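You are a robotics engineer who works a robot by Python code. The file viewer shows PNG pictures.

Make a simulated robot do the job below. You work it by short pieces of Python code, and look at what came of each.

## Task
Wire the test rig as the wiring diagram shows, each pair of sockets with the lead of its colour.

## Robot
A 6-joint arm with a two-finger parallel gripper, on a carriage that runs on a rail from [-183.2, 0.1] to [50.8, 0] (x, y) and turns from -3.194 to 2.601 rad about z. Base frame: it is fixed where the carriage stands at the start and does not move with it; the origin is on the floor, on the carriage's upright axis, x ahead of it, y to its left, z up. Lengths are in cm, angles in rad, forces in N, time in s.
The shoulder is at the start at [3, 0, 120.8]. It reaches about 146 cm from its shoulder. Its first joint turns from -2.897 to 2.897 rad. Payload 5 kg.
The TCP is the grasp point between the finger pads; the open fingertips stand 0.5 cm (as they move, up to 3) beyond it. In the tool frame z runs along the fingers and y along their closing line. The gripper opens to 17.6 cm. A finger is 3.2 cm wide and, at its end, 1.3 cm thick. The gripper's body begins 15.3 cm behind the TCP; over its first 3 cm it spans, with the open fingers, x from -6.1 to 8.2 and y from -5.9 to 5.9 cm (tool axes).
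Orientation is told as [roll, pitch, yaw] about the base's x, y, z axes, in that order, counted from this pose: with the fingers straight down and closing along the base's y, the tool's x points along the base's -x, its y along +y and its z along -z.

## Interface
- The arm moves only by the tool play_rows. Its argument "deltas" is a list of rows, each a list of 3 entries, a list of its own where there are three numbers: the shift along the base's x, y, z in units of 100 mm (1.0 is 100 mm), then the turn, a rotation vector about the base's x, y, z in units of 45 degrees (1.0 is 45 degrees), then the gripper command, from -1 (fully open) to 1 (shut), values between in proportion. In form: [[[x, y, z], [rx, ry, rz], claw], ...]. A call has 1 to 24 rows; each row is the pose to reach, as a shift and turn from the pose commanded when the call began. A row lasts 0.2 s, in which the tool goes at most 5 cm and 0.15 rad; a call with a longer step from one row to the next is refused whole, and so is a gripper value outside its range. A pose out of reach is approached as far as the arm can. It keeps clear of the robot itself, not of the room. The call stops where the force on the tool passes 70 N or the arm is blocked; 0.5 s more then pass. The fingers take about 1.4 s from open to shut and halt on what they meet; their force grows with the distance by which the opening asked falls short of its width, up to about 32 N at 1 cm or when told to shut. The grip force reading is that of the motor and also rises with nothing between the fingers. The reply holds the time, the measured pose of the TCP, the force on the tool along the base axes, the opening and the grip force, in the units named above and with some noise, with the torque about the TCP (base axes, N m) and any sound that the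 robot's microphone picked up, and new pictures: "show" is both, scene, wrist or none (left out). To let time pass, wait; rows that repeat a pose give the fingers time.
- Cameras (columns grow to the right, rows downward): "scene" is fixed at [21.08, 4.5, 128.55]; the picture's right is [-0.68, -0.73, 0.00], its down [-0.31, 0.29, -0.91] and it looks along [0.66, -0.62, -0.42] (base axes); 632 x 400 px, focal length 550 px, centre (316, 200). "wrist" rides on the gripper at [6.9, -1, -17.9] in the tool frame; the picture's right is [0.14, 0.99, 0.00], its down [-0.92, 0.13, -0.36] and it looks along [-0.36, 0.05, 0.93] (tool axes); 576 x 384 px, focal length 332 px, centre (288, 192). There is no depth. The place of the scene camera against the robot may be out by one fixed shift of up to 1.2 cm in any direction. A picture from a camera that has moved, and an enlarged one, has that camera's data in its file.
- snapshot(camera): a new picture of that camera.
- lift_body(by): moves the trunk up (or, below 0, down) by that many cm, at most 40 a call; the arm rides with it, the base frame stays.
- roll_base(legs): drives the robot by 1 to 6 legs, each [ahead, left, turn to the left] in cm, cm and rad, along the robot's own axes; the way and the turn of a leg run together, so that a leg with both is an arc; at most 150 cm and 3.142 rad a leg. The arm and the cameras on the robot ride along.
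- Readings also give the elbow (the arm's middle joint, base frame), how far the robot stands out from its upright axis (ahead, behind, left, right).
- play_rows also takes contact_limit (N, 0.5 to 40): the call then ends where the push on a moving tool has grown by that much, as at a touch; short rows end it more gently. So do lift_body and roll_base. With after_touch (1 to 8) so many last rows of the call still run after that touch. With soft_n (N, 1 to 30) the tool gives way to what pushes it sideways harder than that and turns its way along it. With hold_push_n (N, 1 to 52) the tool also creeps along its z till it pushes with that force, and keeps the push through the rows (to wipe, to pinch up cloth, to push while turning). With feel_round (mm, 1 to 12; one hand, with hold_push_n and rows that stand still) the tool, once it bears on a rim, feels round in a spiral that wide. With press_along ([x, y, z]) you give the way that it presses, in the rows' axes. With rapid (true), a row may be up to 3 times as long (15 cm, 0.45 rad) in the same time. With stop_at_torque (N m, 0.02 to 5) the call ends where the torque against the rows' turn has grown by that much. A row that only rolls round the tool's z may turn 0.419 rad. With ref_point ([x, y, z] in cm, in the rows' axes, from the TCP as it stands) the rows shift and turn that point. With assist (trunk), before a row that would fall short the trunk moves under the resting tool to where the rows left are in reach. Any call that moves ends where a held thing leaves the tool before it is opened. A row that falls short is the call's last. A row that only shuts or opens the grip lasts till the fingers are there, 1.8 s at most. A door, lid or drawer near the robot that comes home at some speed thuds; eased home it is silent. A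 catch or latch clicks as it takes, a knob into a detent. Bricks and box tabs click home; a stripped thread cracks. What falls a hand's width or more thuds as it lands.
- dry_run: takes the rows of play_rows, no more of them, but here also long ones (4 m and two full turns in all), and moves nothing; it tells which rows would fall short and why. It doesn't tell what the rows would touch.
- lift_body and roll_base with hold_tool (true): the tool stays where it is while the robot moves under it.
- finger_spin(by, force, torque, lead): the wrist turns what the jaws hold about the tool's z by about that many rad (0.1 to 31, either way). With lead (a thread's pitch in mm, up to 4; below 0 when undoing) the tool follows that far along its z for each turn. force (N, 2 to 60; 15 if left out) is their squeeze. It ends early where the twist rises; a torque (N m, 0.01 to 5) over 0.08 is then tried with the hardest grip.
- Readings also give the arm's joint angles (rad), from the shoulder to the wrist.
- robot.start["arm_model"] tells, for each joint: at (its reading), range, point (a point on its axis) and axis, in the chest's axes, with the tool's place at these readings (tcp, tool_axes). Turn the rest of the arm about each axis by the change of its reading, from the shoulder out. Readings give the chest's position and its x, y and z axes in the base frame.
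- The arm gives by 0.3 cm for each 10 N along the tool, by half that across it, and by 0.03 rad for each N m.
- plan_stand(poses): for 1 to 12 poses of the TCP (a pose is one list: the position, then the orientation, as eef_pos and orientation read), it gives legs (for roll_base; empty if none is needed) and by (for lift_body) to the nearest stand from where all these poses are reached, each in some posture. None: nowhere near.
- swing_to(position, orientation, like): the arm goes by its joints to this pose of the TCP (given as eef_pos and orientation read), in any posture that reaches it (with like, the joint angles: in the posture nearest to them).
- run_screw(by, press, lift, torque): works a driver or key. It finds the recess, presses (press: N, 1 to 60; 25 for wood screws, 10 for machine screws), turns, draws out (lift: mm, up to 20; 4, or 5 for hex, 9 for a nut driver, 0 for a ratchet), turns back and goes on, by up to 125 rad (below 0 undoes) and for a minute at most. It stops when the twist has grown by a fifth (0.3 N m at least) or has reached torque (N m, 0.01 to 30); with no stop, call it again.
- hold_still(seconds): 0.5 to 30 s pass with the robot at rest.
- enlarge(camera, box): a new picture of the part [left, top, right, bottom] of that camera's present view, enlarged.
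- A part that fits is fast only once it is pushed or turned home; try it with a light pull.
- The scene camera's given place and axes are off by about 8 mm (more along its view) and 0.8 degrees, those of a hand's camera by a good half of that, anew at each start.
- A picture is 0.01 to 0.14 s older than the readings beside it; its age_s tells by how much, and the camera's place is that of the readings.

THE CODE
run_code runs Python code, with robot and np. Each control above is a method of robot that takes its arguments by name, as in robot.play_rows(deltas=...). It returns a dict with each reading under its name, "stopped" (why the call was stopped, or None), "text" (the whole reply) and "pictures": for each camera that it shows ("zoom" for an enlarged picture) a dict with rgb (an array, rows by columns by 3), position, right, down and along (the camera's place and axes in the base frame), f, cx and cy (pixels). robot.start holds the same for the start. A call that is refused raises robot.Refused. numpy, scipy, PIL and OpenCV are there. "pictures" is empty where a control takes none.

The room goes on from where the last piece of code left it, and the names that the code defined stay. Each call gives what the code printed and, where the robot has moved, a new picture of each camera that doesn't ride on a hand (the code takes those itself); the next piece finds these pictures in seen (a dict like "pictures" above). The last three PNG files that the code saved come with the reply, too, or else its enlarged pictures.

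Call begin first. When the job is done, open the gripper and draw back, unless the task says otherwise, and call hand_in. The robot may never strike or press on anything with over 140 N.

Request:
begin()

```text
The code runs in /workdir/runs/start0.
time_s: 0.0
eef_pos: [63.4, -30.27, 109.08]
orientation: [0.0, 0.0, 0.0]
wrist_force: [0.3, 0.3, 0.3]
ft_torque: [-0.04, 0.02, -0.02]
gripper_width: 17.6
grasp_force: 0.0
joint angles: [0.464, 0.489, 0.0, 1.974, 0.0, 0.679, -0.464]
elbow: [33.96, -15.37, 176.04]
trunk travel left (down, up): [-17.5, 17.5]
robot x, y, heading: [0.23, -0.14, -0.0]
stands out: [73.8, 206.2, 36.0, 42.3]
chest position: [-0.08, 0.02, 120.82]
chest axes: [[1.0, 0.0, 0.0], [0.0, 1.0, 0.0], [0.0, 0.0, 1.0]]
at 0 s; pictures: scene
```

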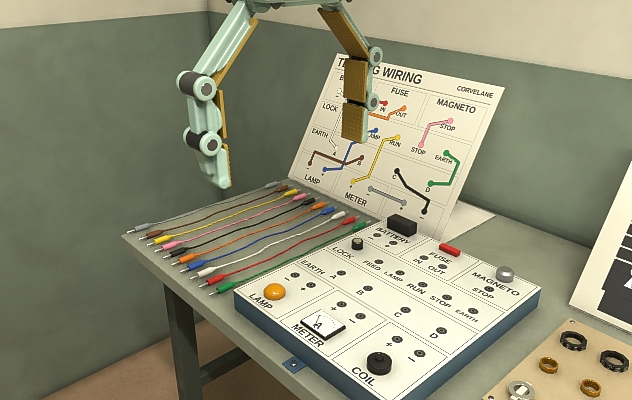

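```python
import numpy as np, cv2, json
from PIL import Image
s=robot.start
print({k:v for k,v in s.items() if k not in('pictures',)})
print({k:v for k,v in s['pictures']['scene'].items() if k!='rgb'})
r=robot.snapshot(camera='wrist')
print(r.keys())
print({k:v for k,v in r['pictures']['wrist'].items() if k!='rgb'})
Image.fromarray(r['pictures']['wrist']['rgb']).resize((1152,768),Image.LANCZOS).save('w.png')
r=robot.enlarge(camera='scene',box=[280,45,520,245])
print(r['pictures']['zoom']['rgb'].shape)
Image.fromarray(r['pictures']['zoom']['rgb']).save('z1.png')
r=robot.enlarge(camera='scene',box=[225,200,550,400])
Image.fromarray(r['pictures']['zoom']['rgb']).save('z2.png')
```

```text
{'stopped': None, 'text': 'time_s: 0.0\neef_pos: [63.4, -30.27, 109.08]\norientation: [0.0, 0.0, 0.0]\nwrist_force: [0.3, 0.3, 0.3]\nft_torque: [-0.04, 0.02, -0.02]\ngripper_width: 17.6\ngrasp_force: 0.0\njoint angles: [0.464, 0.489, 0.0, 1.974, 0.0, 0.679, -0.464]\nelbow: [33.96, -15.37, 176.04]\ntrunk travel left (down, up): [-17.5, 17.5]\nrobot x, y, heading: [0.23, -0.14, -0.0]\nstands out: [73.8, 206.2, 36.0, 42.3]\nchest position: [-0.08, 0.02, 120.82]\nchest axes: [[1.0, 0.0, 0.0], [0.0, 1.0, 0.0], [0.0, 0.0, 1.0]]', 'time_s': 0.0, 'eef_pos': [63.4, -30.27, 109.08], 'orientation': [0.0, 0.0, 0.0], 'wrist_force': [0.3, 0.3, 0.3], 'ft_torque': [-0.04, 0.02, -0.02], 'gripper_width': 17.6, 'grasp_force': 0.0, 'joint angles': [0.464, 0.489, 0.0, 1.974, 0.0, 0.679, -0.464], 'elbow': [33.96, -15.37, 176.04], 'trunk travel left (down, up)': [-17.5, 17.5], 'robot x, y, heading': [0.23, -0.14, -0.0], 'stands out': [73.8, 206.2, 36.0, 42.3], 'chest position': [-0.08, 0.02, 120.82], 'chest axes': [[1.0, 0.0, 0.0], [0.0, 1.0, 0.0], [0.0, 0.0, 1.0]], 'arm_model': {'at': [0.46513, 0.48799, 0.0, 1.97467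, -0.00017, 0.67893, -0.46496], 'range': [[-2.86234, 2.86234], [-1.46608, 2.05949], [0.0, 0.0], [0.03491, 2.56563], [-2.86234, 2.86234], [-2.00713, 2.00713], [-3.00197, 3.00197]], 'point': [[3.0, 0.0, -17.8], [3.0, 0.0, 0.0], [11.17, -4.1, 17.21], [33.78, -15.44, 55.27], [45.35, -21.25, 46.38], [63.31, -30.26, 21.48], [63.31, -30.26, 14.48]], 'axis': [[0.0, 0.0, -1.0], [0.4485, 0.8938, 0.0], [0.0, 0.0, 0.0], [0.4485, 0.8938, 0.0], [0.5613, -0.2817, -0.7782], [0.4484, 0.8938, -0.0001], [0.0, -0.0001, -1.0]], 'slides': [False, False, False, False, False, False, False], 'tcp': [63.31, -30.27, -11.82], 'tool_axes': [[-1.0, 0.0, 0.0], [0.0, 1.0, -0.0001], [0.0, -0.0001, -1.0]]}}
{'position': array([ 21.08,   4.5 , 128.55]), 'right': array([-0.6804, -0.7329,  0.    ]), 'down': array([-0.31  ,  0.2878, -0.9061]), 'along': array([ 0.6641, -0.6165, -0.423 ]), 'f': 549.5, 'cx': 316.0, 'cy': 200.0, 'age_s': 0.095}
dict_keys(['stopped', 'text', 'taken', 'pictures'])
{'position': array([ 56.41, -31.28, 126.88]), 'right': array([-1.398e-01,  9.902e-01,  6.000e-04]), 'down': array([0.9232, 0.1301, 0.3616]), 'along': array([ 0.358 ,  0.0511, -0.9323]), 'f': 332.1, 'cx': 288.0, 'cy': 192.0, 'age_s': 0.014}
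(400, 632, 3)
at 0 s; pictures: w.png, z1.png, z2.png
```

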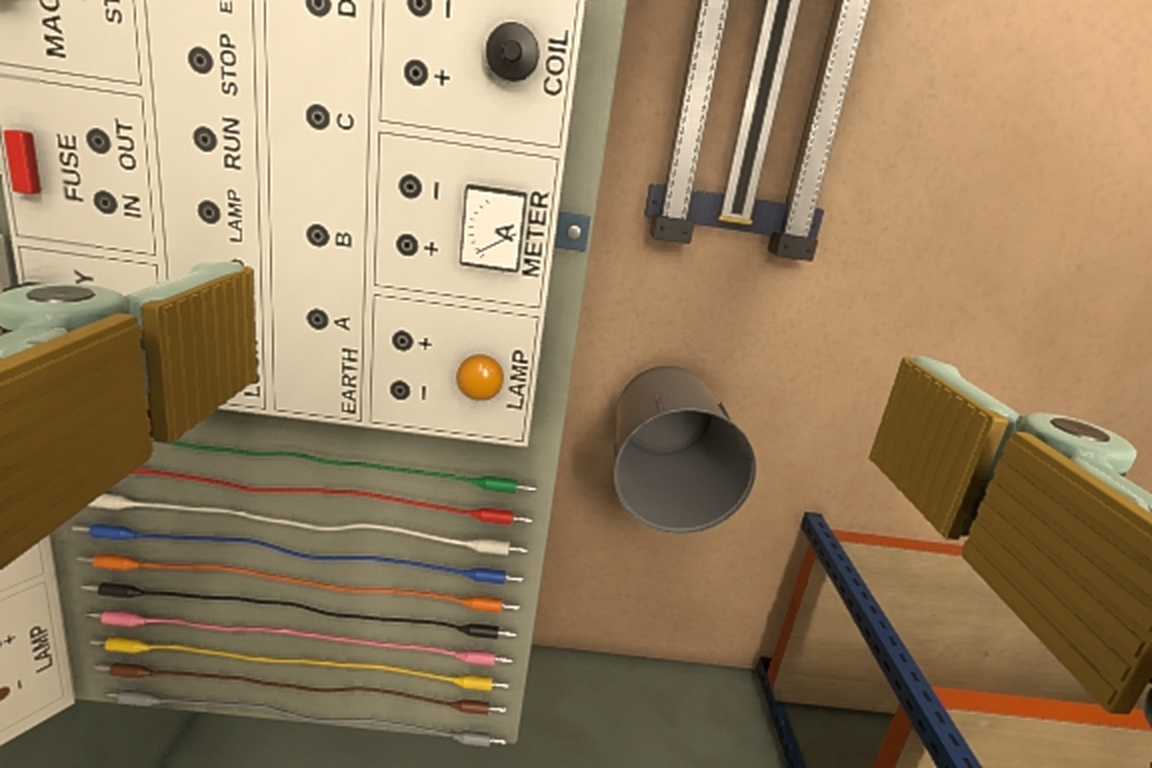

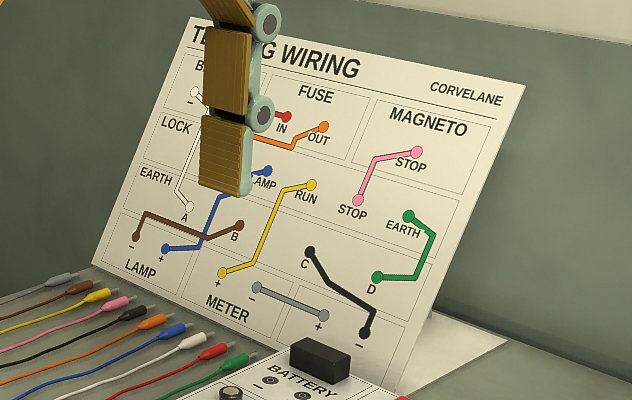

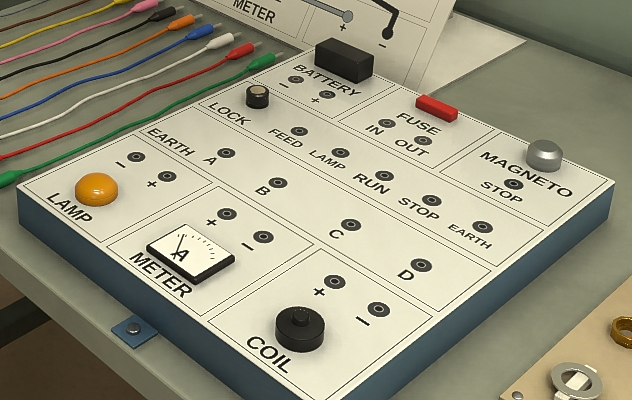

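```python
import time
from scipy.spatial.transform import Rotation as Rot
R0=np.array([[-1,0,0],[0,1,0],[0,0,-1.]]) # columns tool axes
def ori2R(o): return Rot.from_euler('xyz',o).as_matrix()@R0
def R2ori(R): return Rot.from_matrix(R@R0.T).as_euler('xyz')
def ray(p,u,v):
    d=np.array(p['along'])+np.array(p['right'])*(u-p['cx'])/p['f']+np.array(p['down'])*(v-p['cy'])/p['f']
    return np.array(p['position']),d/np.linalg.norm(d)
def onz(p,u,v,z):
    o,d=ray(p,u,v); return o+d*(z-o[2])/d[2]
def proj(p,X):
    d=np.array(X)-p['position']; z=d@p['along']
    return np.array([p['cx']+p['f']*(d@p['right'])/z,p['cy']+p['f']*(d@p['down'])/z])
def tri(obs):
    A=np.zeros((3,3));b=np.zeros(3)
    for p,u,v in obs:
        o,d=ray(p,u,v);M=np.eye(3)-np.outer(d,d);A+=M;b+=M@o
    X=np.linalg.solve(A,b)
    return X,[np.round(proj(p,X)-[u,v],1) for p,u,v in obs]
W0=robot.snapshot(camera='wrist')['pictures']['wrist']
S0=s['pictures']['scene']
for name,(a,b) in dict(A=((341,273),(317/2,319/2)),B=((368,288),(317/2,235/2)),C=((405,310),(318/2,117/2)),Lm=((294.5,275),(400/2,390/2)),coilp=((397,339.5),(416/2,72/2))).items():
    print(name,tri([(S0,*a),(W0,*b)]))
r=robot.play_rows(deltas=[[[0,0,0.4*i],[0,0,0],-1] for i in range(1,6)])
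print(r['text'])
r=robot.enlarge(camera='scene',box=[280,45,520,245])
Image.fromarray(r['pictures']['zoom']['rgb']).resize((1264,800),Image.LANCZOS).save('z1.png')
```

```text
A (array([ 71.1334392 , -47.19401573,  82.61416613]), [array([-0.1, -0. ]), array([-0.1, -0.1])])
B (array([ 65.38074801, -47.09521817,  82.76775446]), [array([ 0.3, -0. ]), array([0.3, 0.3])])
C (array([ 58.20598811, -46.91992989,  82.82593294]), [array([ 1.2, -0.2]), array([1. , 1.1])])
Lm (array([ 75.44275283, -41.32708309,  82.81205727]), [array([-0.8, -0.1]), array([-0.6, -0.7])])
coilp (array([ 54.83839343, -41.06828499,  82.99918461]), [array([ 1.1, -0.2]), array([0.8, 1.1])])
time_s: 1.6
eef_pos: [63.29, -30.25, 129.05]
orientation: [-0.002, -0.002, 0.0]
wrist_force: [0.3, 0.3, 0.3]
ft_torque: [0.02, 0.01, 0.02]
gripper_width: 17.6
grasp_force: 0.2
joint angles: [0.466, 0.311, 0.0, 1.768, 0.0, 1.059, -0.466]
elbow: [24.46, -11.0, 181.31]
joints allow a turn about the tool's z of: [3.491, -2.443]
trunk travel left (down, up): [-17.5, 17.5]
robot x, y, heading: [0.23, -0.14, -0.0]
stands out: [73.8, 206.2, 36.0, 42.3]
chest position: [-0.08, 0.02, 120.82]
chest axes: [[1.0, 0.0, 0.0], [0.0, 1.0, 0.0], [0.0, 0.0, 1.0]]
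at 2 s; pictures: scene, z1.png
```

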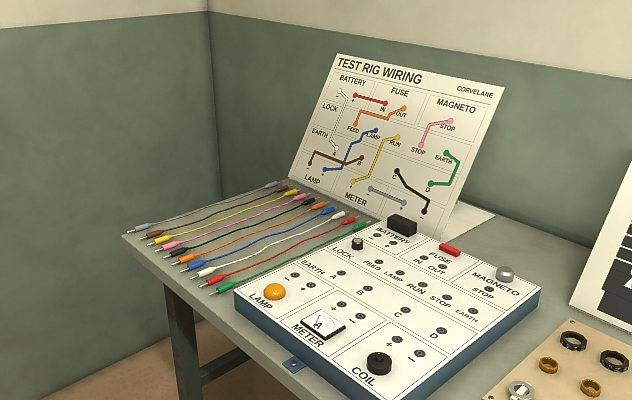

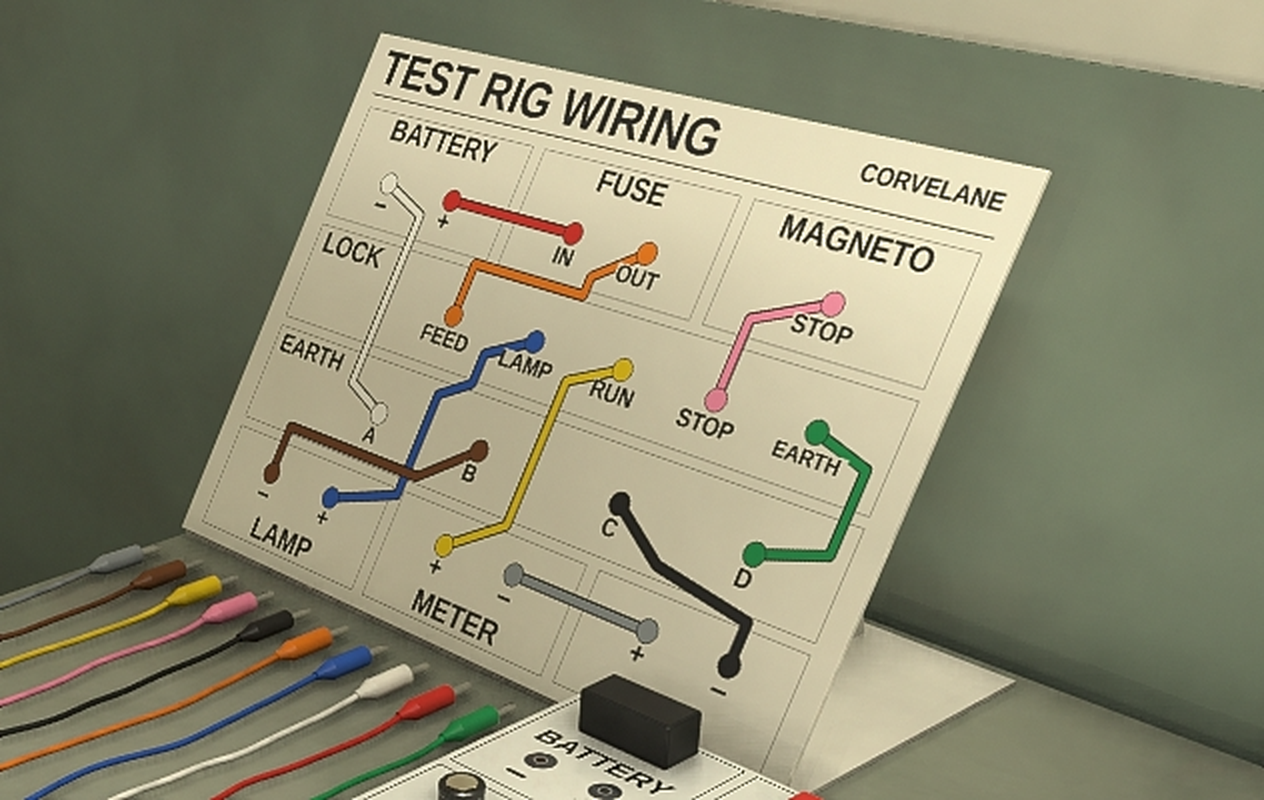

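```python
import pickle
PAIRS=dict(white=('BAT-','A'),red=('BAT+','IN'),orange=('OUT','FEED'),pink=('MSTOP','STOP'),blue=('LLAMP','LAMP+'),brown=('LAMP-','B'),yellow=('RUN','MET+'),grey=('MET-','COIL+'),black=('C','COIL-'),green=('EARTH','D'))
class St: pass
st=St(); st.grip=-1; st.last=r
def pose(r=None):
    r=r or st.last
    return np.array(r['eef_pos']),ori2R(r['orientation'])
def brief(r):
    return 'pos %s ori %s F %s T %s w %s gf %s stop %s'%(r['eef_pos'],r['orientation'],r['wrist_force'],r['ft_torque'],r['gripper_width'],r['grasp_force'],r['stopped'])+(' SOUND '+str([ (k,v) for k,v in r.items() if 'sound' in k or 'heard' in k]) if any('sound' in k or 'heard' in k for k in r) else '')
def mkrows(p0,Ra,p1,Rb,g,step=4.0,astep=0.12,nmin=1):
    dp=np.array(p1)-p0; rv=Rot.from_matrix(Rb@Ra.T).as_rotvec()
    n=int(max(nmin,np.ceil(np.linalg.norm(dp)/step),np.ceil(np.linalg.norm(rv)/astep)))
    return [[list(dp*i/n/10),list(rv*i/n/(np.pi/4)),g] for i in range(1,n+1)]
def move(p1=None,Rb=None,g=None,step=4.0,astep=0.12,quiet=False,**kw):
    if g is None: g=st.grip
    st.grip=g
    p0,Ra=pose()
    if p1 is None: p1=p0
    if Rb is None: Rb=Ra
    while True:
        p0,Ra=pose()
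        rows=mkrows(p0,Ra,p1,Rb,g,step,astep)
        more=len(rows)>24
        r=robot.play_rows(deltas=rows[:24],**kw); st.last=r
        if r['stopped'] or not more: break
    if not quiet or r['stopped']: print(brief(r))
    return r
def grip(g,quiet=False):
    st.grip=g
    r=robot.play_rows(deltas=[[[0,0,0],[0,0,0],g]]*2); st.last=r
    if not quiet: print(brief(r))
    return r
def snap(cam='wrist'):
    return robot.snapshot(camera=cam)['pictures'][cam]
def zoom(cam,box):
    return robot.enlarge(camera=cam,box=[float(b) for b in box])['pictures']['zoom']
def save(p,name,k=2):
    im=p['rgb'] if isinstance(p,dict) else p
    Image.fromarray(im).resize((int(im.shape[1]*k),int(im.shape[0]*k)),Image.LANCZOS).save(name)
def Rrpy(a,b,c): return ori2R([a,b,c])
for i in range(5):
    r=robot.hold_still(seconds=0.5); w=snap(); print(r['eef_pos'],r['orientation'],w['position'],w['along'])
st.last=r
grip(1)
move([60,-48,112],Rrpy(0,0,0))
w=snap(); save(w,'w.png')
z=zoom('wrist',[188,130,388,263]); print({k:v for k,v in z.items() if k!='rgb'},z['rgb'].shape); save(z,'z1.png')
```

```text
[63.28, -30.25, 129.03] [0.0, 0.0, 0.0] [ 56.38 -31.22 146.82] [ 0.3589  0.0497 -0.9321]
[63.28, -30.25, 129.02] [0.0, 0.0, 0.0] [ 56.38 -31.22 146.81] [ 0.3588  0.0497 -0.9321]
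[63.28, -30.25, 129.03] [0.0, 0.0, 0.0] [ 56.38 -31.22 146.81] [ 0.3588  0.0498 -0.9321]
[63.27, -30.25, 129.03] [0.0, 0.0, 0.0] [ 56.38 -31.22 146.81] [ 0.3588  0.0498 -0.9321]
[63.27, -30.25, 129.02] [0.0, 0.0, 0.0] [ 56.38 -31.22 146.81] [ 0.3588  0.0498 -0.9321]
pos [63.28, -30.25, 129.02] ori [0.0, 0.0, 0.0] F [0.0, 0.0, 0.1] T [-0.01, -0.03, -0.01] w 0.0 gf 22.5 stop None
pos [59.81, -48.14, 111.86] ori [0.012, 0.003, -0.002] F [0.2, 0.6, -0.4] T [-0.1, -0.1, -0.01] w 0.0 gf 23.2 stop None
{'position': array([ 53.08, -49.31, 129.73]), 'right': array([-0.139 ,  0.9902,  0.0104]), 'down': array([0.9236, 0.1258, 0.3622]), 'along': array([ 0.3574,  0.06  , -0.9321]), 'f': 956.3, 'cx': 288.0, 'cy': 179.0, 'age_s': 0.036} (384, 576, 3)
at 8 s; pictures: scene, w.png, z1.png
```

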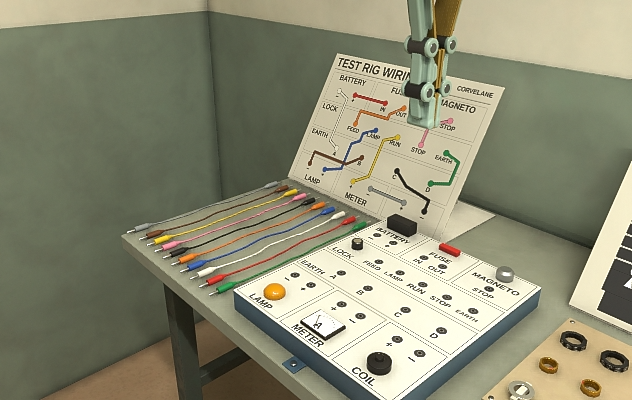

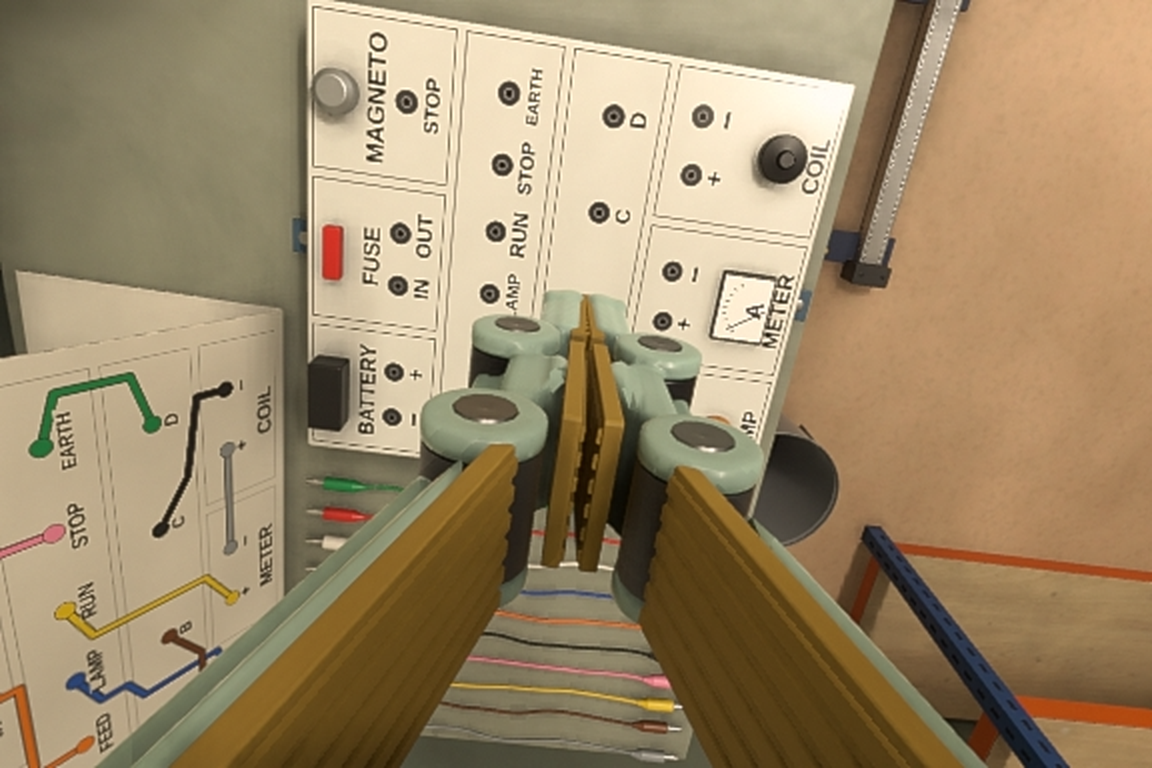

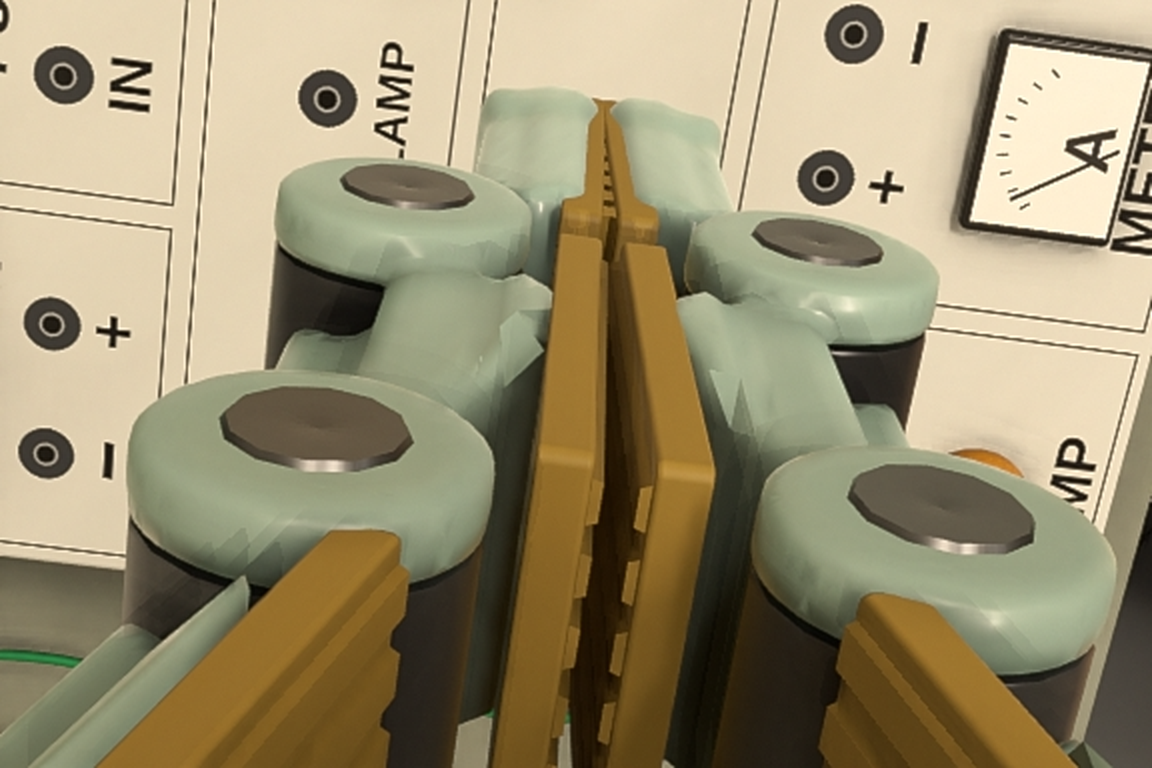

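```python
r=robot.hold_still(seconds=1); st.last=r; print(brief(r))
px=dict(MSTOP=(406,101),EARTH=(509,93),STOP=(502,164),RUN=(495,231),LLAMP=(489,293),OUT=(400,233),IN=(397,285),D=(613,116),C=(599,212))
px.update({'BAT+':(393,372),'BAT-':(391,417),'COIL-':(703,116),'COIL+':(691,175),'MET-':(672,271),'MET+':(662,321)})
SOCK={k:onz(w,u/2,v/2,82.8) for k,(u,v) in px.items()}
for k,(u,v) in {'A':(317,319),'B':(317,235),'LAMP+':(403,341),'LAMP-':(400,390)}.items(): SOCK[k]=onz(W0,u/2,v/2,82.8)
SOCK['FEED']=onz(S0,379,262,82.8)
for k,v in SOCK.items(): print(k,v.round(2))
for nm,(u,v) in dict(bl=(288,177)).items(): print(nm,onz(S0,u,v,78.5))
grip(-1)
views=[]
def settle():
    r=robot.hold_still(seconds=0.5); st.last=r; return r
def takeview():
    r=settle(); w=snap(); views.append((r,w)); return w
takeview()
for p,o in [([60,-50,100],[0,0,0]),([60,-50,100],[0,0,-0.8]),([60,-50,100],[0,0,-1.57]),([60,-48,102],[0,0,0.8]),([60,-48,102],[0,0,1.57])]:
    move(p,Rrpy(*o)); takeview(); print(brief(st.last), st.last['joint angles'])
im=np.vstack([np.hstack([views[i][1]['rgb'] for i in (0,1)]),np.hstack([views[i][1]['rgb'] for i in (2,3)]),np.hstack([views[i][1]['rgb'] for i in (4,5)])])
save(im,'w.png',1)
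```

```text
pos [60.15, -48.14, 111.96] ori [0.001, 0.0, 0.001] F [0.8, -0.4, -0.1] T [0.02, -0.05, 0.01] w 0.0 gf 22.5 stop None
MSTOP [ 53.06 -59.96  82.8 ]
EARTH [ 51.65 -53.39  82.8 ]
STOP [ 56.06 -53.41  82.8 ]
RUN [ 60.54 -53.45  82.8 ]
LLAMP [ 64.97 -53.46  82.8 ]
OUT [ 61.58 -59.97  82.8 ]
IN [ 65.29 -60.02  82.8 ]
D [ 52.08 -46.51  82.8 ]
C [ 58.27 -46.49  82.8 ]
BAT+ [ 71.97 -60.03  82.8 ]
BAT- [ 75.7  -60.03  82.8 ]
COIL- [ 51.26 -40.65  82.8 ]
COIL+ [ 55.   -40.69  82.8 ]
MET- [ 61.6  -40.72  82.8 ]
MET+ [ 65.32 -40.74  82.8 ]
A [ 71.08 -47.12  82.8 ]
B [ 65.34 -47.12  82.8 ]
LAMP+ [ 71.84 -41.21  82.8 ]
LAMP- [ 75.55 -41.25  82.8 ]
FEED [ 69.08 -53.69  82.8 ]
bl [113.58911732 -72.34134717  78.5       ]
pos [60.14, -48.14, 111.96] ori [0.001, 0.0, 0.001] F [-0.8, 0.1, 1.1] T [-0.04, -0.02, 0.01] w 17.59 gf 0.0 stop None
pos [59.85, -49.9, 100.13] ori [0.004, 0.002, 0.0] F [0.9, -0.3, -0.3] T [-0.05, -0.03, 0.0] w 17.59 gf 0.0 stop None
pos [59.84, -49.93, 100.1] ori [-0.001, 0.0, 0.0] F [0.2, 0.2, -0.6] T [0.0, 0.02, 0.01] w 17.59 gf 0.1 stop None [0.723, 0.677, 0.0, 1.833, 0.0, 0.632, -0.723]
pos [60.05, -49.92, 99.98] ori [-0.001, 0.001, -0.805] F [0.4, 1.1, -0.2] T [0.01, 0.01, 0.04] w 17.59 gf 0.1 stop None
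pos [60.04, -49.92, 99.99] ori [-0.002, 0.0, -0.805] F [-0.5, -0.4, -0.6] T [0.01, -0.02, 0.02] w 17.59 gf 0.0 stop None [0.717, 0.681, 0.0, 1.829, -0.002, 0.634, 0.087]
pos [60.0, -49.94, 99.92] ori [-0.003, 0.0, -1.572] F [0.4, 0.0, -0.1] T [0.01, 0.02, 0.05] w 17.59 gf 0.1 stop None
pos [60.0, -49.95, 99.95] ori [-0.003, -0.001, -1.566] F [-0.7, 0.2, 0.1] T [0.03, 0.03, 0.0] w 17.59 gf 0.0 stop None [0.719, 0.681, 0.0, 1.826, -0.002, 0.637, 0.848]
pos [60.09, -48.16, 101.9] ori [0.004, -0.002, 0.798] F [-0.6, -0.2, 0.2] T [-0.03, 0.02, 0.0] w 17.59 gf 0.0 stop None
pos [60.09, -48.16, 101.91] ori [0.003, -0.001, 0.797] F [0.7, 0.2, -0.2] T [0.0, 0.01, -0.04] w 17.59 gf 0.0 stop None [0.702, 0.646, 0.0, 1.848, 0.003, 0.651, -1.501]
pos [59.97, -47.82, 102.11] ori [0.003, 0.0, 1.578] F [-0.2, 0.1, 0.8] T [-0.05, 0.0, -0.03] w 17.59 gf 0.0 stop None
pos [59.96, -47.84, 102.07] ori [0.003, 0.0, 1.573] F [0.5, -0.8, 0.0] T [0.01, 0.0, 0.01] w 17.59 gf 0.1 stop None [0.7, 0.642, 0.0, 1.852, -0.002, 0.651, -2.272]
at 25 s; pictures: scene, w.png
```

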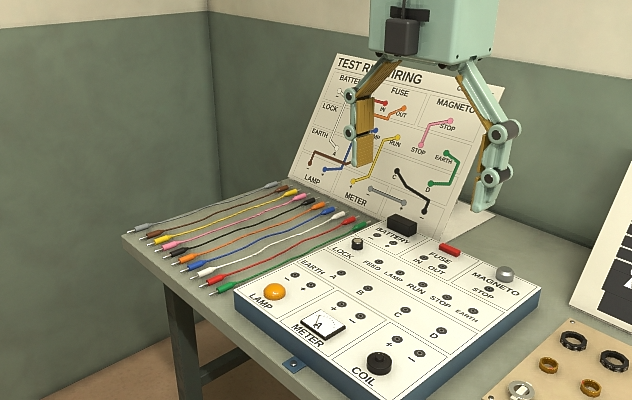

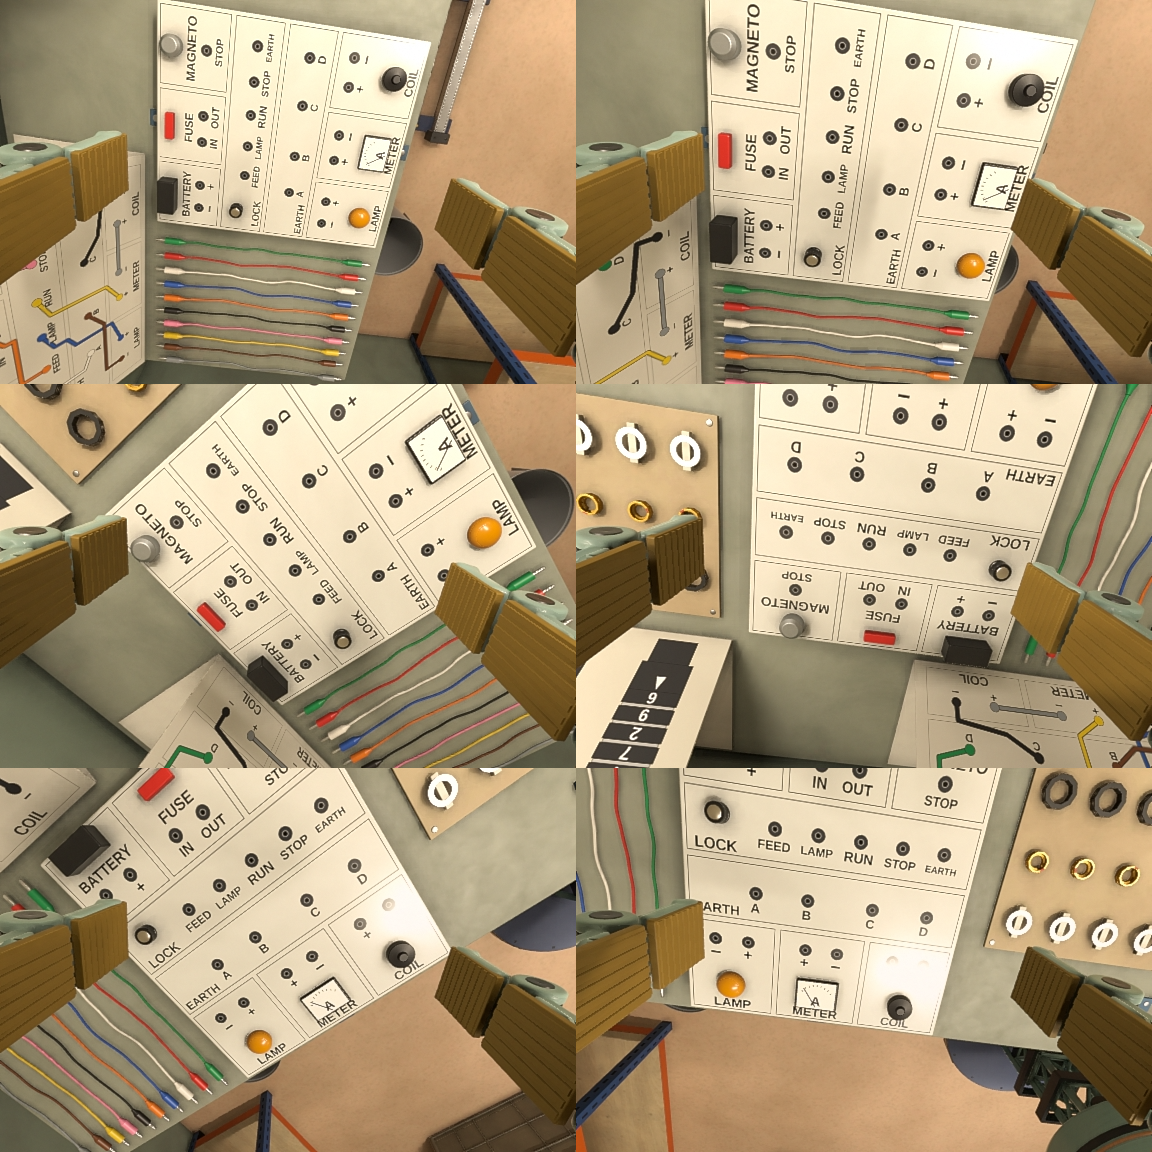

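```python
def Rt(psi,th):
    psi=np.radians(psi);th=np.radians(th)
    h=np.array([np.cos(psi),np.sin(psi),0]);ez=np.array([0,0,1.])
    z=np.sin(th)*h-np.cos(th)*ez; x=np.cos(th)*h+np.sin(th)*ez
    return np.column_stack([x,np.cross(z,x),z])
def fine(p1,Rb,tol=0.04,n=3,quiet=False):
    for i in range(n):
        settle(); p0,Ra=pose()
        if np.linalg.norm(p0-p1)<tol and Rot.from_matrix(Rb@Ra.T).magnitude()<0.006: break
        move(p1,Rb,quiet=True)
    else: settle()
    if not quiet: print(brief(st.last))
print(R2ori(Rt(-90,0)),R2ori(Rt(-90,40)),R2ori(Rt(90,-35)))
move([63,-46,100],Rt(-90,40)); takeview(); print(st.last['joint angles'],st.last['elbow'])
move([63,-40,100],Rt(-90,55)); takeview(); print(st.last['joint angles'],st.last['elbow'])
move([63,-42,100],Rt(180,0)); settle()
move([58,-47,98],Rt(180,-30)); takeview(); print(st.last['joint angles'],st.last['elbow'])
move([63,-42,98],Rt(90,-35)); takeview(); print(st.last['joint angles'],st.last['elbow'])
move([63,-44,92],Rt(90,-35)); takeview(); print(st.last['joint angles'],st.last['elbow'])
im=np.vstack([np.hstack([views[i][1]['rgb'] for i in (6,7)]),np.hstack([views[i][1]['rgb'] for i in (8,9)]),np.hstack([views[i][1]['rgb'] for i in (10,10)])])
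save(im,'w.png',1)
```

```text
[0.         0.         1.57079633] [0.         0.6981317  1.57079633] [ 0.         -0.61086524 -1.57079633]
pos [62.96, -46.08, 99.9] ori [-0.003, 0.696, 1.569] F [0.4, 0.0, -0.3] T [-0.04, 0.01, -0.01] w 17.59 gf 0.1 stop None
[0.391, 0.686, 0.0, 2.11, -1.525, 0.635, -0.552] [44.25, -17.08, 168.0]
pos [62.85, -39.87, 100.17] ori [-0.003, 0.961, 1.572] F [0.1, 0.9, -0.2] T [-0.06, 0.0, 0.03] w 17.59 gf 0.0 stop None
[0.208, 0.766, 0.0, 2.194, -1.651, 0.937, -0.22] [50.31, -9.72, 164.4]
pos [63.26, -42.16, 99.92] ori [0.0, -0.003, 0.0] F [0.6, -0.5, 0.1] T [0.01, 0.05, -0.01] w 17.59 gf 0.0 stop None
pos [58.02, -46.95, 97.97] ori [-0.004, -0.526, -0.001] F [0.5, 1.6, -0.2] T [-0.03, 0.06, -0.02] w 17.59 gf 0.1 stop None
[0.885, 0.637, 0.0, 2.203, 1.691, 0.4, -2.513] [29.58, -32.44, 170.14]
pos [59.75, -45.35, 98.1] ori [0.008, -0.549, -0.56] F [-0.5, 0.8, 0.3] T [0.03, 0.0, 0.02] w 17.59 gf 0.2 stop None
[0.716, 0.609, 0.0, 2.314, 2.868, 0.337, -3.018] [33.74, -26.98, 171.41]
pos [59.7, -45.39, 97.96] ori [0.009, -0.549, -0.556] F [-1.0, 0.4, 0.0] T [0.02, -0.04, 0.01] w 17.59 gf 0.1 stop None
[0.717, 0.611, 0.0, 2.314, 2.866, 0.339, -3.018] [33.97, -26.74, 171.47]
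at 38 s; pictures: scene, w.png
```

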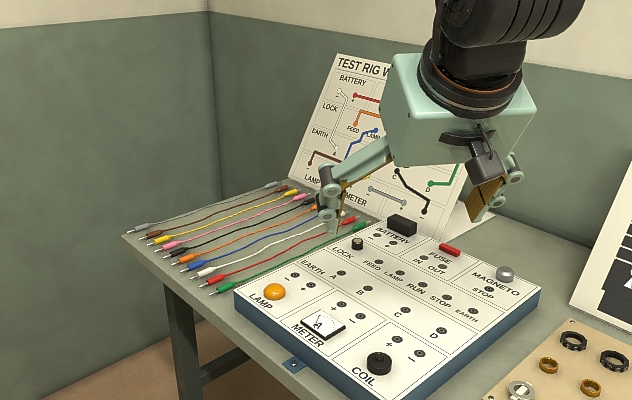

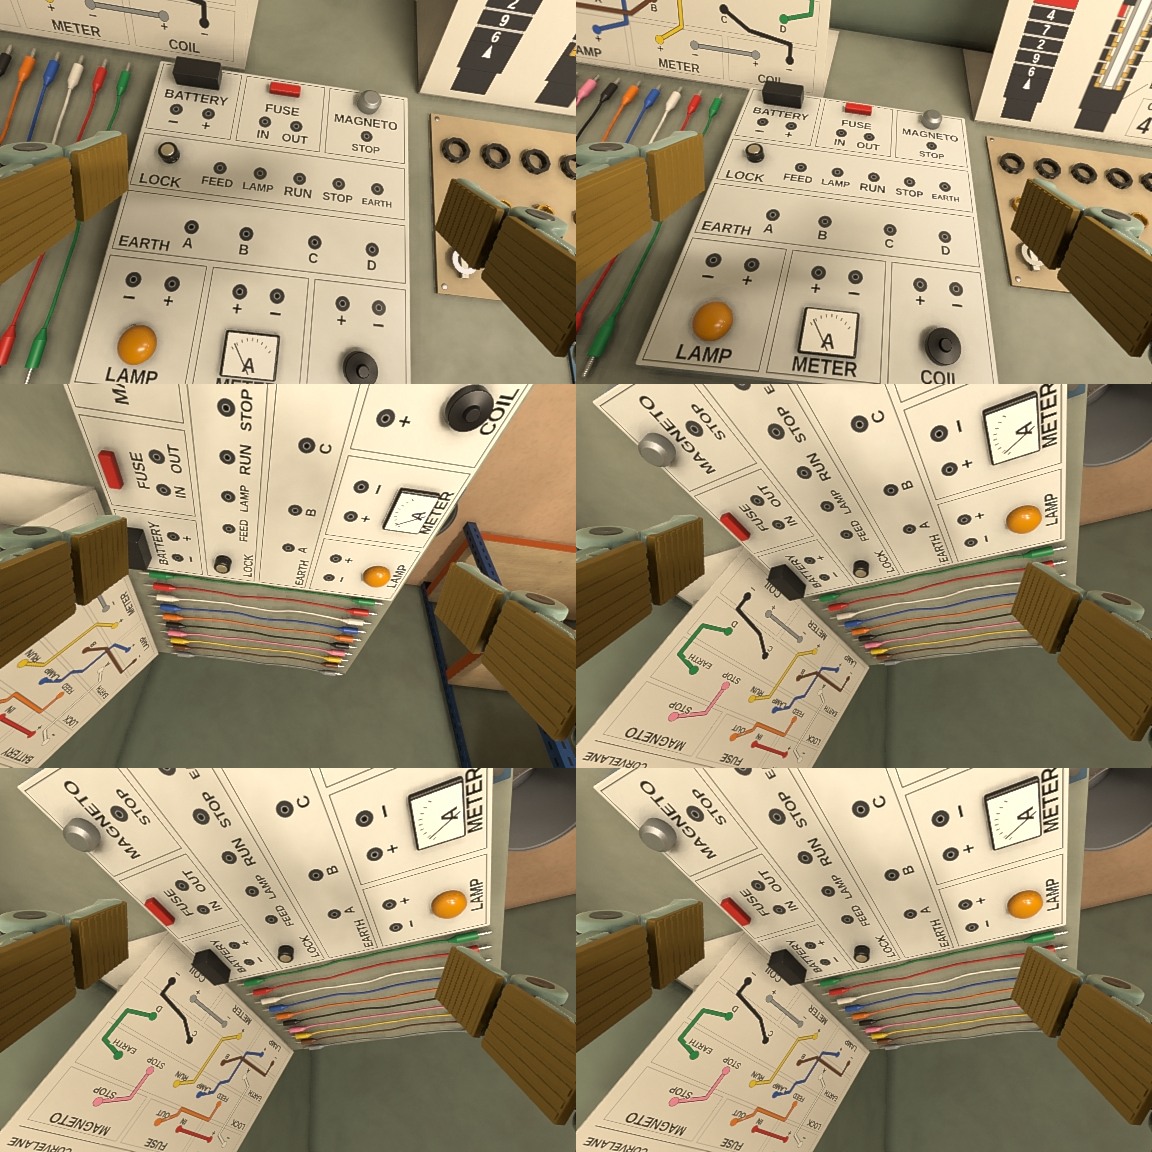

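```python
from scipy.optimize import least_squares
def findsock(p,X):
    uv=proj(p,X); im=p['rgb'].astype(float).mean(2); H,W=im.shape
    dist=np.linalg.norm(np.array(X)-p['position']); rad=0.72*p['f']/dist
    u,v=uv
    if not(rad*2<u<W-rad*2 and rad*2<v<H-rad*2): return None
    R=int(rad*2.6+6); x0,y0=max(0,int(u)-R),max(0,int(v)-R)
    sub=im[y0:int(v)+R+1,x0:int(u)+R+1]
    k=6
    big=cv2.resize(sub,None,fx=k,fy=k,interpolation=cv2.INTER_CUBIC)
    bg=np.percentile(big,75); 
    m=(big<bg*0.62).astype(np.uint8)
    cs,_=cv2.findContours(m,cv2.RETR_EXTERNAL,cv2.CHAIN_APPROX_NONE)
    best=None
    for c in cs:
        if len(c)<20: continue
        (cx,cy),(a,b),ang=cv2.fitEllipse(c)
        area=cv2.contourArea(c)
        if abs(area/(np.pi*a*b/4)-1)>0.04 or not 0.75<max(a,b)/k/2/rad<1.45 or min(a,b)/max(a,b)<0.35: continue
        q=np.array([x0+(cx+0.5)/k,y0+(cy+0.5)/k]); d=np.linalg.norm(q-uv)
        if d<rad*1.8 and(best is None or d<best[0]): best=(d,q,max(a,b)/k/2*dist/p['f'])
    return best
obs=[]
for i,(r,w) in enumerate(views[:10]):
    n=0
    for k,X in SOCK.items():
        b=findsock(w,X)
        if b: obs.append((i,k,b[1],b[2]));n+=1
    print(i,n,end='; ')
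names=list(SOCK)
def camR(p): return np.column_stack([p['right'],p['down'],p['along']]).astype(float)
def corr(p,c):
    Rc=camR(p); q=dict(p); q['position']=np.array(p['position'])+Rc@c[:3]; Rn=Rc@Rot.from_rotvec(c[3:6]).as_matrix()
    q['right'],q['down'],q['along']=Rn.T
    if len(c)>6: q['f']=p['f']*(1+c[6])
    return q
def res(x):
    c=x[:7];Z=x[7];P=x[8:].reshape(-1,2)
    cams=[corr(w,c) for r,w in views]
    return np.concatenate([proj(cams[i],[*P[names.index(k)],Z])-uv for i,k,uv,_ in obs])
x0=np.concatenate([np.zeros(7),[82.8],np.array([SOCK[k][:2] for k in names]).ravel()])
sol=least_squares(res,x0,loss='soft_l1',f_scale=0.5)
print(sol.x[:8].round(4),np.sqrt(np.mean(sol.fun**2)))
e=sol.fun.reshape(-1,2)
for i in range(10): 
    m=[j for j,o in enumerate(obs) if o[0]==i]; print(i,e[m].mean(0).round(2),e[m].std(0).round(2))
for k,v in zip(names,sol.x[8:].reshape(-1,2)): print(k,v.round(2))
print(np.median([o[3] for o in obs]))
print(st.last['text'])
```

```text
0 20; 1 20; 2 17; Traceback (most recent call last):
  File "code6", line 27, in <module>
    b=findsock(w,X)
  File "code6", line 19, in findsock
    if abs(area/(np.pi*a*b/4)-1)>0.04 or not 0.75<max(a,b)/k/2/rad<1.45 or min(a,b)/max(a,b)<0.35: continue
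           ~~~~^^~~~~~~~~~~~~
ZeroDivisionError: float division by zero
at 38 s; pictures: none, as the robot has not moved
```

```python
def findsock(p,X):
    uv=proj(p,X); im=p['rgb'].astype(float).mean(2); H,W=im.shape
    dist=np.linalg.norm(np.array(X)-p['position']); rad=0.72*p['f']/dist
    u,v=uv
    if not(rad*2<u<W-rad*2 and rad*2<v<H-rad*2): return None
    R=int(rad*2.6+6); x0,y0=max(0,int(u)-R),max(0,int(v)-R)
    sub=im[y0:int(v)+R+1,x0:int(u)+R+1]
    k=6 if rad<15 else 2
    big=cv2.resize(sub,None,fx=k,fy=k,interpolation=cv2.INTER_CUBIC)
    bg=np.percentile(big,75); 
    m=(big<bg*0.62).astype(np.uint8)
    cs,_=cv2.findContours(m,cv2.RETR_EXTERNAL,cv2.CHAIN_APPROX_NONE)
    best=None
    for c in cs:
        if len(c)<20: continue
        (cx,cy),(a,b),ang=cv2.fitEllipse(c)
        if not a*b>1: continue
        area=cv2.contourArea(c)
        if abs(area/(np.pi*a*b/4)-1)>0.04 or not 0.75<max(a,b)/k/2/rad<1.45 or min(a,b)/max(a,b)<0.35: continue
        q=np.array([x0+(cx+0.5)/k,y0+(cy+0.5)/k]); d=np.linalg.norm(q-uv)
        if d<rad*1.8 and(best is None or d<best[0]): best=(d,q,max(a,b)/k/2*dist/p['f'])
    return best
obs=[]
for i,(r,w) in enumerate(views[:10]):
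    n=0
    for k,X in SOCK.items():
        b=findsock(w,X)
        if b: obs.append((i,k,b[1],b[2]));n+=1
    print(i,n,end='; ')
names=list(SOCK)
def camR(p): return np.column_stack([p['right'],p['down'],p['along']]).astype(float)
def corr(p,c):
    Rc=camR(p); q=dict(p); q['position']=np.array(p['position'])+Rc@c[:3]; Rn=Rc@Rot.from_rotvec(c[3:6]).as_matrix()
    q['right'],q['down'],q['along']=Rn.T
    if len(c)>6: q['f']=p['f']*(1+c[6])
    return q
def res(x):
    c=x[:7];Z=x[7];P=x[8:].reshape(-1,2)
    cams=[corr(w,c) for r,w in views]
    return np.concatenate([proj(cams[i],[*P[names.index(k)],Z])-uv for i,k,uv,_ in obs])
x0=np.concatenate([np.zeros(7),[82.8],np.array([SOCK[k][:2] for k in names]).ravel()])
sol=least_squares(res,x0,loss='soft_l1',f_scale=0.5)
print(sol.x[:8].round(4),np.sqrt(np.mean(sol.fun**2)))
e=sol.fun.reshape(-1,2)
for i in range(10): 
    m=[j for j,o in enumerate(obs) if o[0]==i]; print(i,e[m].mean(0).round(2),e[m].std(0).round(2))
for k,v in zip(names,sol.x[8:].reshape(-1,2)): print(k,v.round(2))
print(np.median([o[3] for o in obs]))
print(st.last['text'])
```

```text
0 20; 1 20; 2 17; 3 15; 4 18; 5 14; 6 20; 7 20; 8 16; 9 15; [-2.25300e-01  2.07500e-01  1.11920e+00 -2.70000e-03  2.90000e-03
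  7.80000e-03 -8.70000e-03  8.32499e+01] 0.3485607165380509
0 [0.12 0.17] [0.14 0.15]
1 [0.38 0.21] [0.09 0.17]
2 [-0.04 -0.13] [0.15 0.16]
3 [-0.12 -0.08] [0.09 0.11]
4 [-0.04 -0.33] [0.14 0.2 ]
5 [ 0.44 -0.13] [0.17 0.11]
6 [-1.01 -0.07] [0.17 0.21]
7 [0.26 0.13] [0.06 0.17]
8 [-0.18  0.02] [0.19 0.18]
9 [-0.23  0.1 ] [0.21 0.14]
MSTOP [ 53.63 -59.51]
EARTH [ 52.27 -53.11]
STOP [ 56.62 -53.15]
RUN [ 60.98 -53.19]
LLAMP [ 65.35 -53.23]
OUT [ 61.94 -59.59]
IN [ 65.58 -59.64]
D [ 52.74 -46.33]
C [ 58.81 -46.39]
BAT+ [ 72.1 -59.7]
BAT- [ 75.75 -59.76]
COIL- [ 52.   -40.65]
COIL+ [ 55.63 -40.68]
MET- [ 62.12 -40.73]
MET+ [ 65.77 -40.76]
A [ 71.51 -46.5 ]
B [ 65.92 -46.45]
LAMP+ [ 72.28 -40.82]
LAMP- [ 75.94 -40.85]
FEED [ 69.72 -53.27]
0.7690724670801334
time_s: 38.4
eef_pos: [59.71, -45.37, 97.98]
orientation: [0.007, -0.549, -0.556]
wrist_force: [0.2, 0.7, -0.1]
mean force: [-0.27, -0.09, 0.12]
ft_torque: [0.0, 0.01, -0.02]
gripper_width: 17.59
grasp_force: 0.0
joint angles: [0.717, 0.611, 0.0, 2.314, 2.866, 0.339, -3.018]
elbow: [33.97, -26.74, 171.47]
trunk travel left (down, up): [-17.5, 17.5]
robot x, y, heading: [0.23, -0.14, -0.0]
stands out: [73.8, 206.2, 36.0, 54.8]
chest position: [0.03, 0.01, 120.76]
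chest axes: [[1.0, 0.0, 0.0], [0.0, 1.0, 0.0], [0.0, 0.0, 1.0]]
at 38 s; pictures: none, as the robot has not moved
```

```python
def projd(p,X,k1):
    d=np.array(X)-p['position']; z=d@p['along']; a=(d@p['right'])/z;b=(d@p['down'])/z
    s_=1+k1*(a*a+b*b)
    return np.array([p['cx']+p['f']*a*s_,p['cy']+p['f']*b*s_])
for usef,usek in[(0,0),(0,1),(1,1)]:
    def res(x):
        c=x[:7].copy();c[6]*=usef;Z=x[7];P=x[9:].reshape(-1,2)
        cams=[corr(w,c) for r,w in views]
        return np.concatenate([projd(cams[i],[*P[names.index(k)],Z],x[8]*usek)-uv for i,k,uv,_ in obs])
    x0=np.concatenate([np.zeros(7),[82.8,0],np.array([SOCK[k][:2] for k in names]).ravel()])
    sol=least_squares(res,x0,loss='soft_l1',f_scale=0.5)
    np.set_printoptions(suppress=True,precision=4,linewidth=160)
    print(sol.x[:13].round(4),np.sqrt(np.mean(sol.fun**2)))
    e=sol.fun.reshape(-1,2)
    print([ (e[[j for j,o in enumerate(obs) if o[0]==i]].mean(0).round(2).tolist(),e[[j for j,o in enumerate(obs) if o[0]==i]].std(0).round(2).tolist()) for i in range(10)])
AM=s['arm_model']; JI=[0,1,3,4,5,6]
def fk(q,chest=None,frames=False):
    R=np.eye(3);t=np.zeros(3);pts=[]
    for j in range(7):
        a=np.array(AM['axis'][j]);p=np.array(AM['point'][j])
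        pts.append(R@p+t)
        if j==2: continue
        Rj=Rot.from_rotvec(a/np.linalg.norm(a)*(q[j]-AM['at'][j])).as_matrix()
        t=t+R@(p-Rj@p); R=R@Rj
    c=np.array(st.last['chest position']) if chest is None else chest
    P=R@np.array(AM['tcp'])+t+c; RR=R@np.array(AM['tool_axes']).T
    return (P,RR,np.array(pts)+c) if frames else (P,RR)
for r,w in views:
    P,RR=fk(r['joint angles'],np.array(r['chest position'])); print((P-r['eef_pos']).round(2),Rot.from_matrix(RR@ori2R(r['orientation']).T).as_rotvec().round(3),r['chest position'])
```

```text
[ -0.2254   0.2731   0.8874  -0.0007   0.0031   0.007   -1.2431  83.2747  -4.3231  53.6516 -59.4917  52.2889 -53.1069] 0.35326303187882535
[([0.1, 0.16], [0.23, 0.21]), ([0.4, 0.24], [0.13, 0.18]), ([-0.03, -0.13], [0.14, 0.13]), ([-0.11, -0.08], [0.06, 0.1]), ([-0.03, -0.33], [0.15, 0.18]), ([0.44, -0.15], [0.16, 0.1]), ([-1.02, -0.03], [0.15, 0.19]), ([0.27, 0.11], [0.08, 0.14]), ([-0.16, 0.04], [0.19, 0.19]), ([-0.25, 0.09], [0.2, 0.18])]
[ -0.2262   0.2722   0.8961  -0.0007   0.0031   0.007   -3.6615  83.2755  -0.0013  53.6519 -59.4919  52.2895 -53.1068] 0.35307349945007405
[([0.1, 0.16], [0.24, 0.2]), ([0.41, 0.24], [0.13, 0.18]), ([-0.03, -0.13], [0.14, 0.13]), ([-0.11, -0.08], [0.06, 0.09]), ([-0.03, -0.33], [0.16, 0.18]), ([0.43, -0.15], [0.16, 0.1]), ([-1.02, -0.03], [0.15, 0.18]), ([0.27, 0.11], [0.08, 0.14]), ([-0.16, 0.04], [0.19, 0.19]), ([-0.25, 0.09], [0.2, 0.18])]
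[ -0.2319   0.1575   1.3512  -0.0041   0.003    0.0084  -0.0142  83.2403  -0.0122  53.6124 -59.5162  52.263  -53.1066] 0.34333955795175847
[([0.12, 0.16], [0.11, 0.09]), ([0.37, 0.2], [0.11, 0.18]), ([-0.04, -0.13], [0.14, 0.17]), ([-0.12, -0.06], [0.09, 0.09]), ([-0.03, -0.3], [0.17, 0.23]), ([0.42, -0.12], [0.16, 0.1]), ([-1.0, -0.09], [0.16, 0.19]), ([0.27, 0.13], [0.07, 0.2]), ([-0.19, 0.02], [0.19, 0.22]), ([-0.22, 0.09], [0.22, 0.13])]
[-0.17 -0.   -0.03] [-0.001 -0.001 -0.001] [0.03, 0.01, 120.76]
[-0.12 -0.08 -0.14] [0.001 0.    0.   ] [0.03, 0.01, 120.76]
[ 0.04  0.14 -0.21] [0.002 0.001 0.003] [0.03, 0.01, 120.76]
[ 0.06 -0.01 -0.07] [ 0.002 -0.     0.001] [0.03, 0.01, 120.76]
[-0.08  0.07 -0.1 ] [ 0.001 -0.    -0.   ] [0.03, 0.01, 120.76]
[-0.07 -0.08 -0.09] [0.001 0.    0.001] [0.03, 0.01, 120.76]
[ 0.09  0.01 -0.01] [ 0.001 -0.001  0.001] [0.03, 0.01, 120.76]
[ 0.11 -0.07 -0.18] [ 0.002 -0.     0.002] [0.03, 0.01, 120.76]
[ 0.01  0.03 -0.06] [ 0.001 -0.    -0.001] [0.03, 0.01, 120.76]
[ 0.01 -0.07  0.04] [-0.001 -0.001 -0.002] [0.03, 0.01, 120.76]
[ 0.03 -0.08  0.05] [-0.001 -0.001 -0.001] [0.03, 0.01, 120.76]
at 38 s; pictures: none, as the robot has not moved
```

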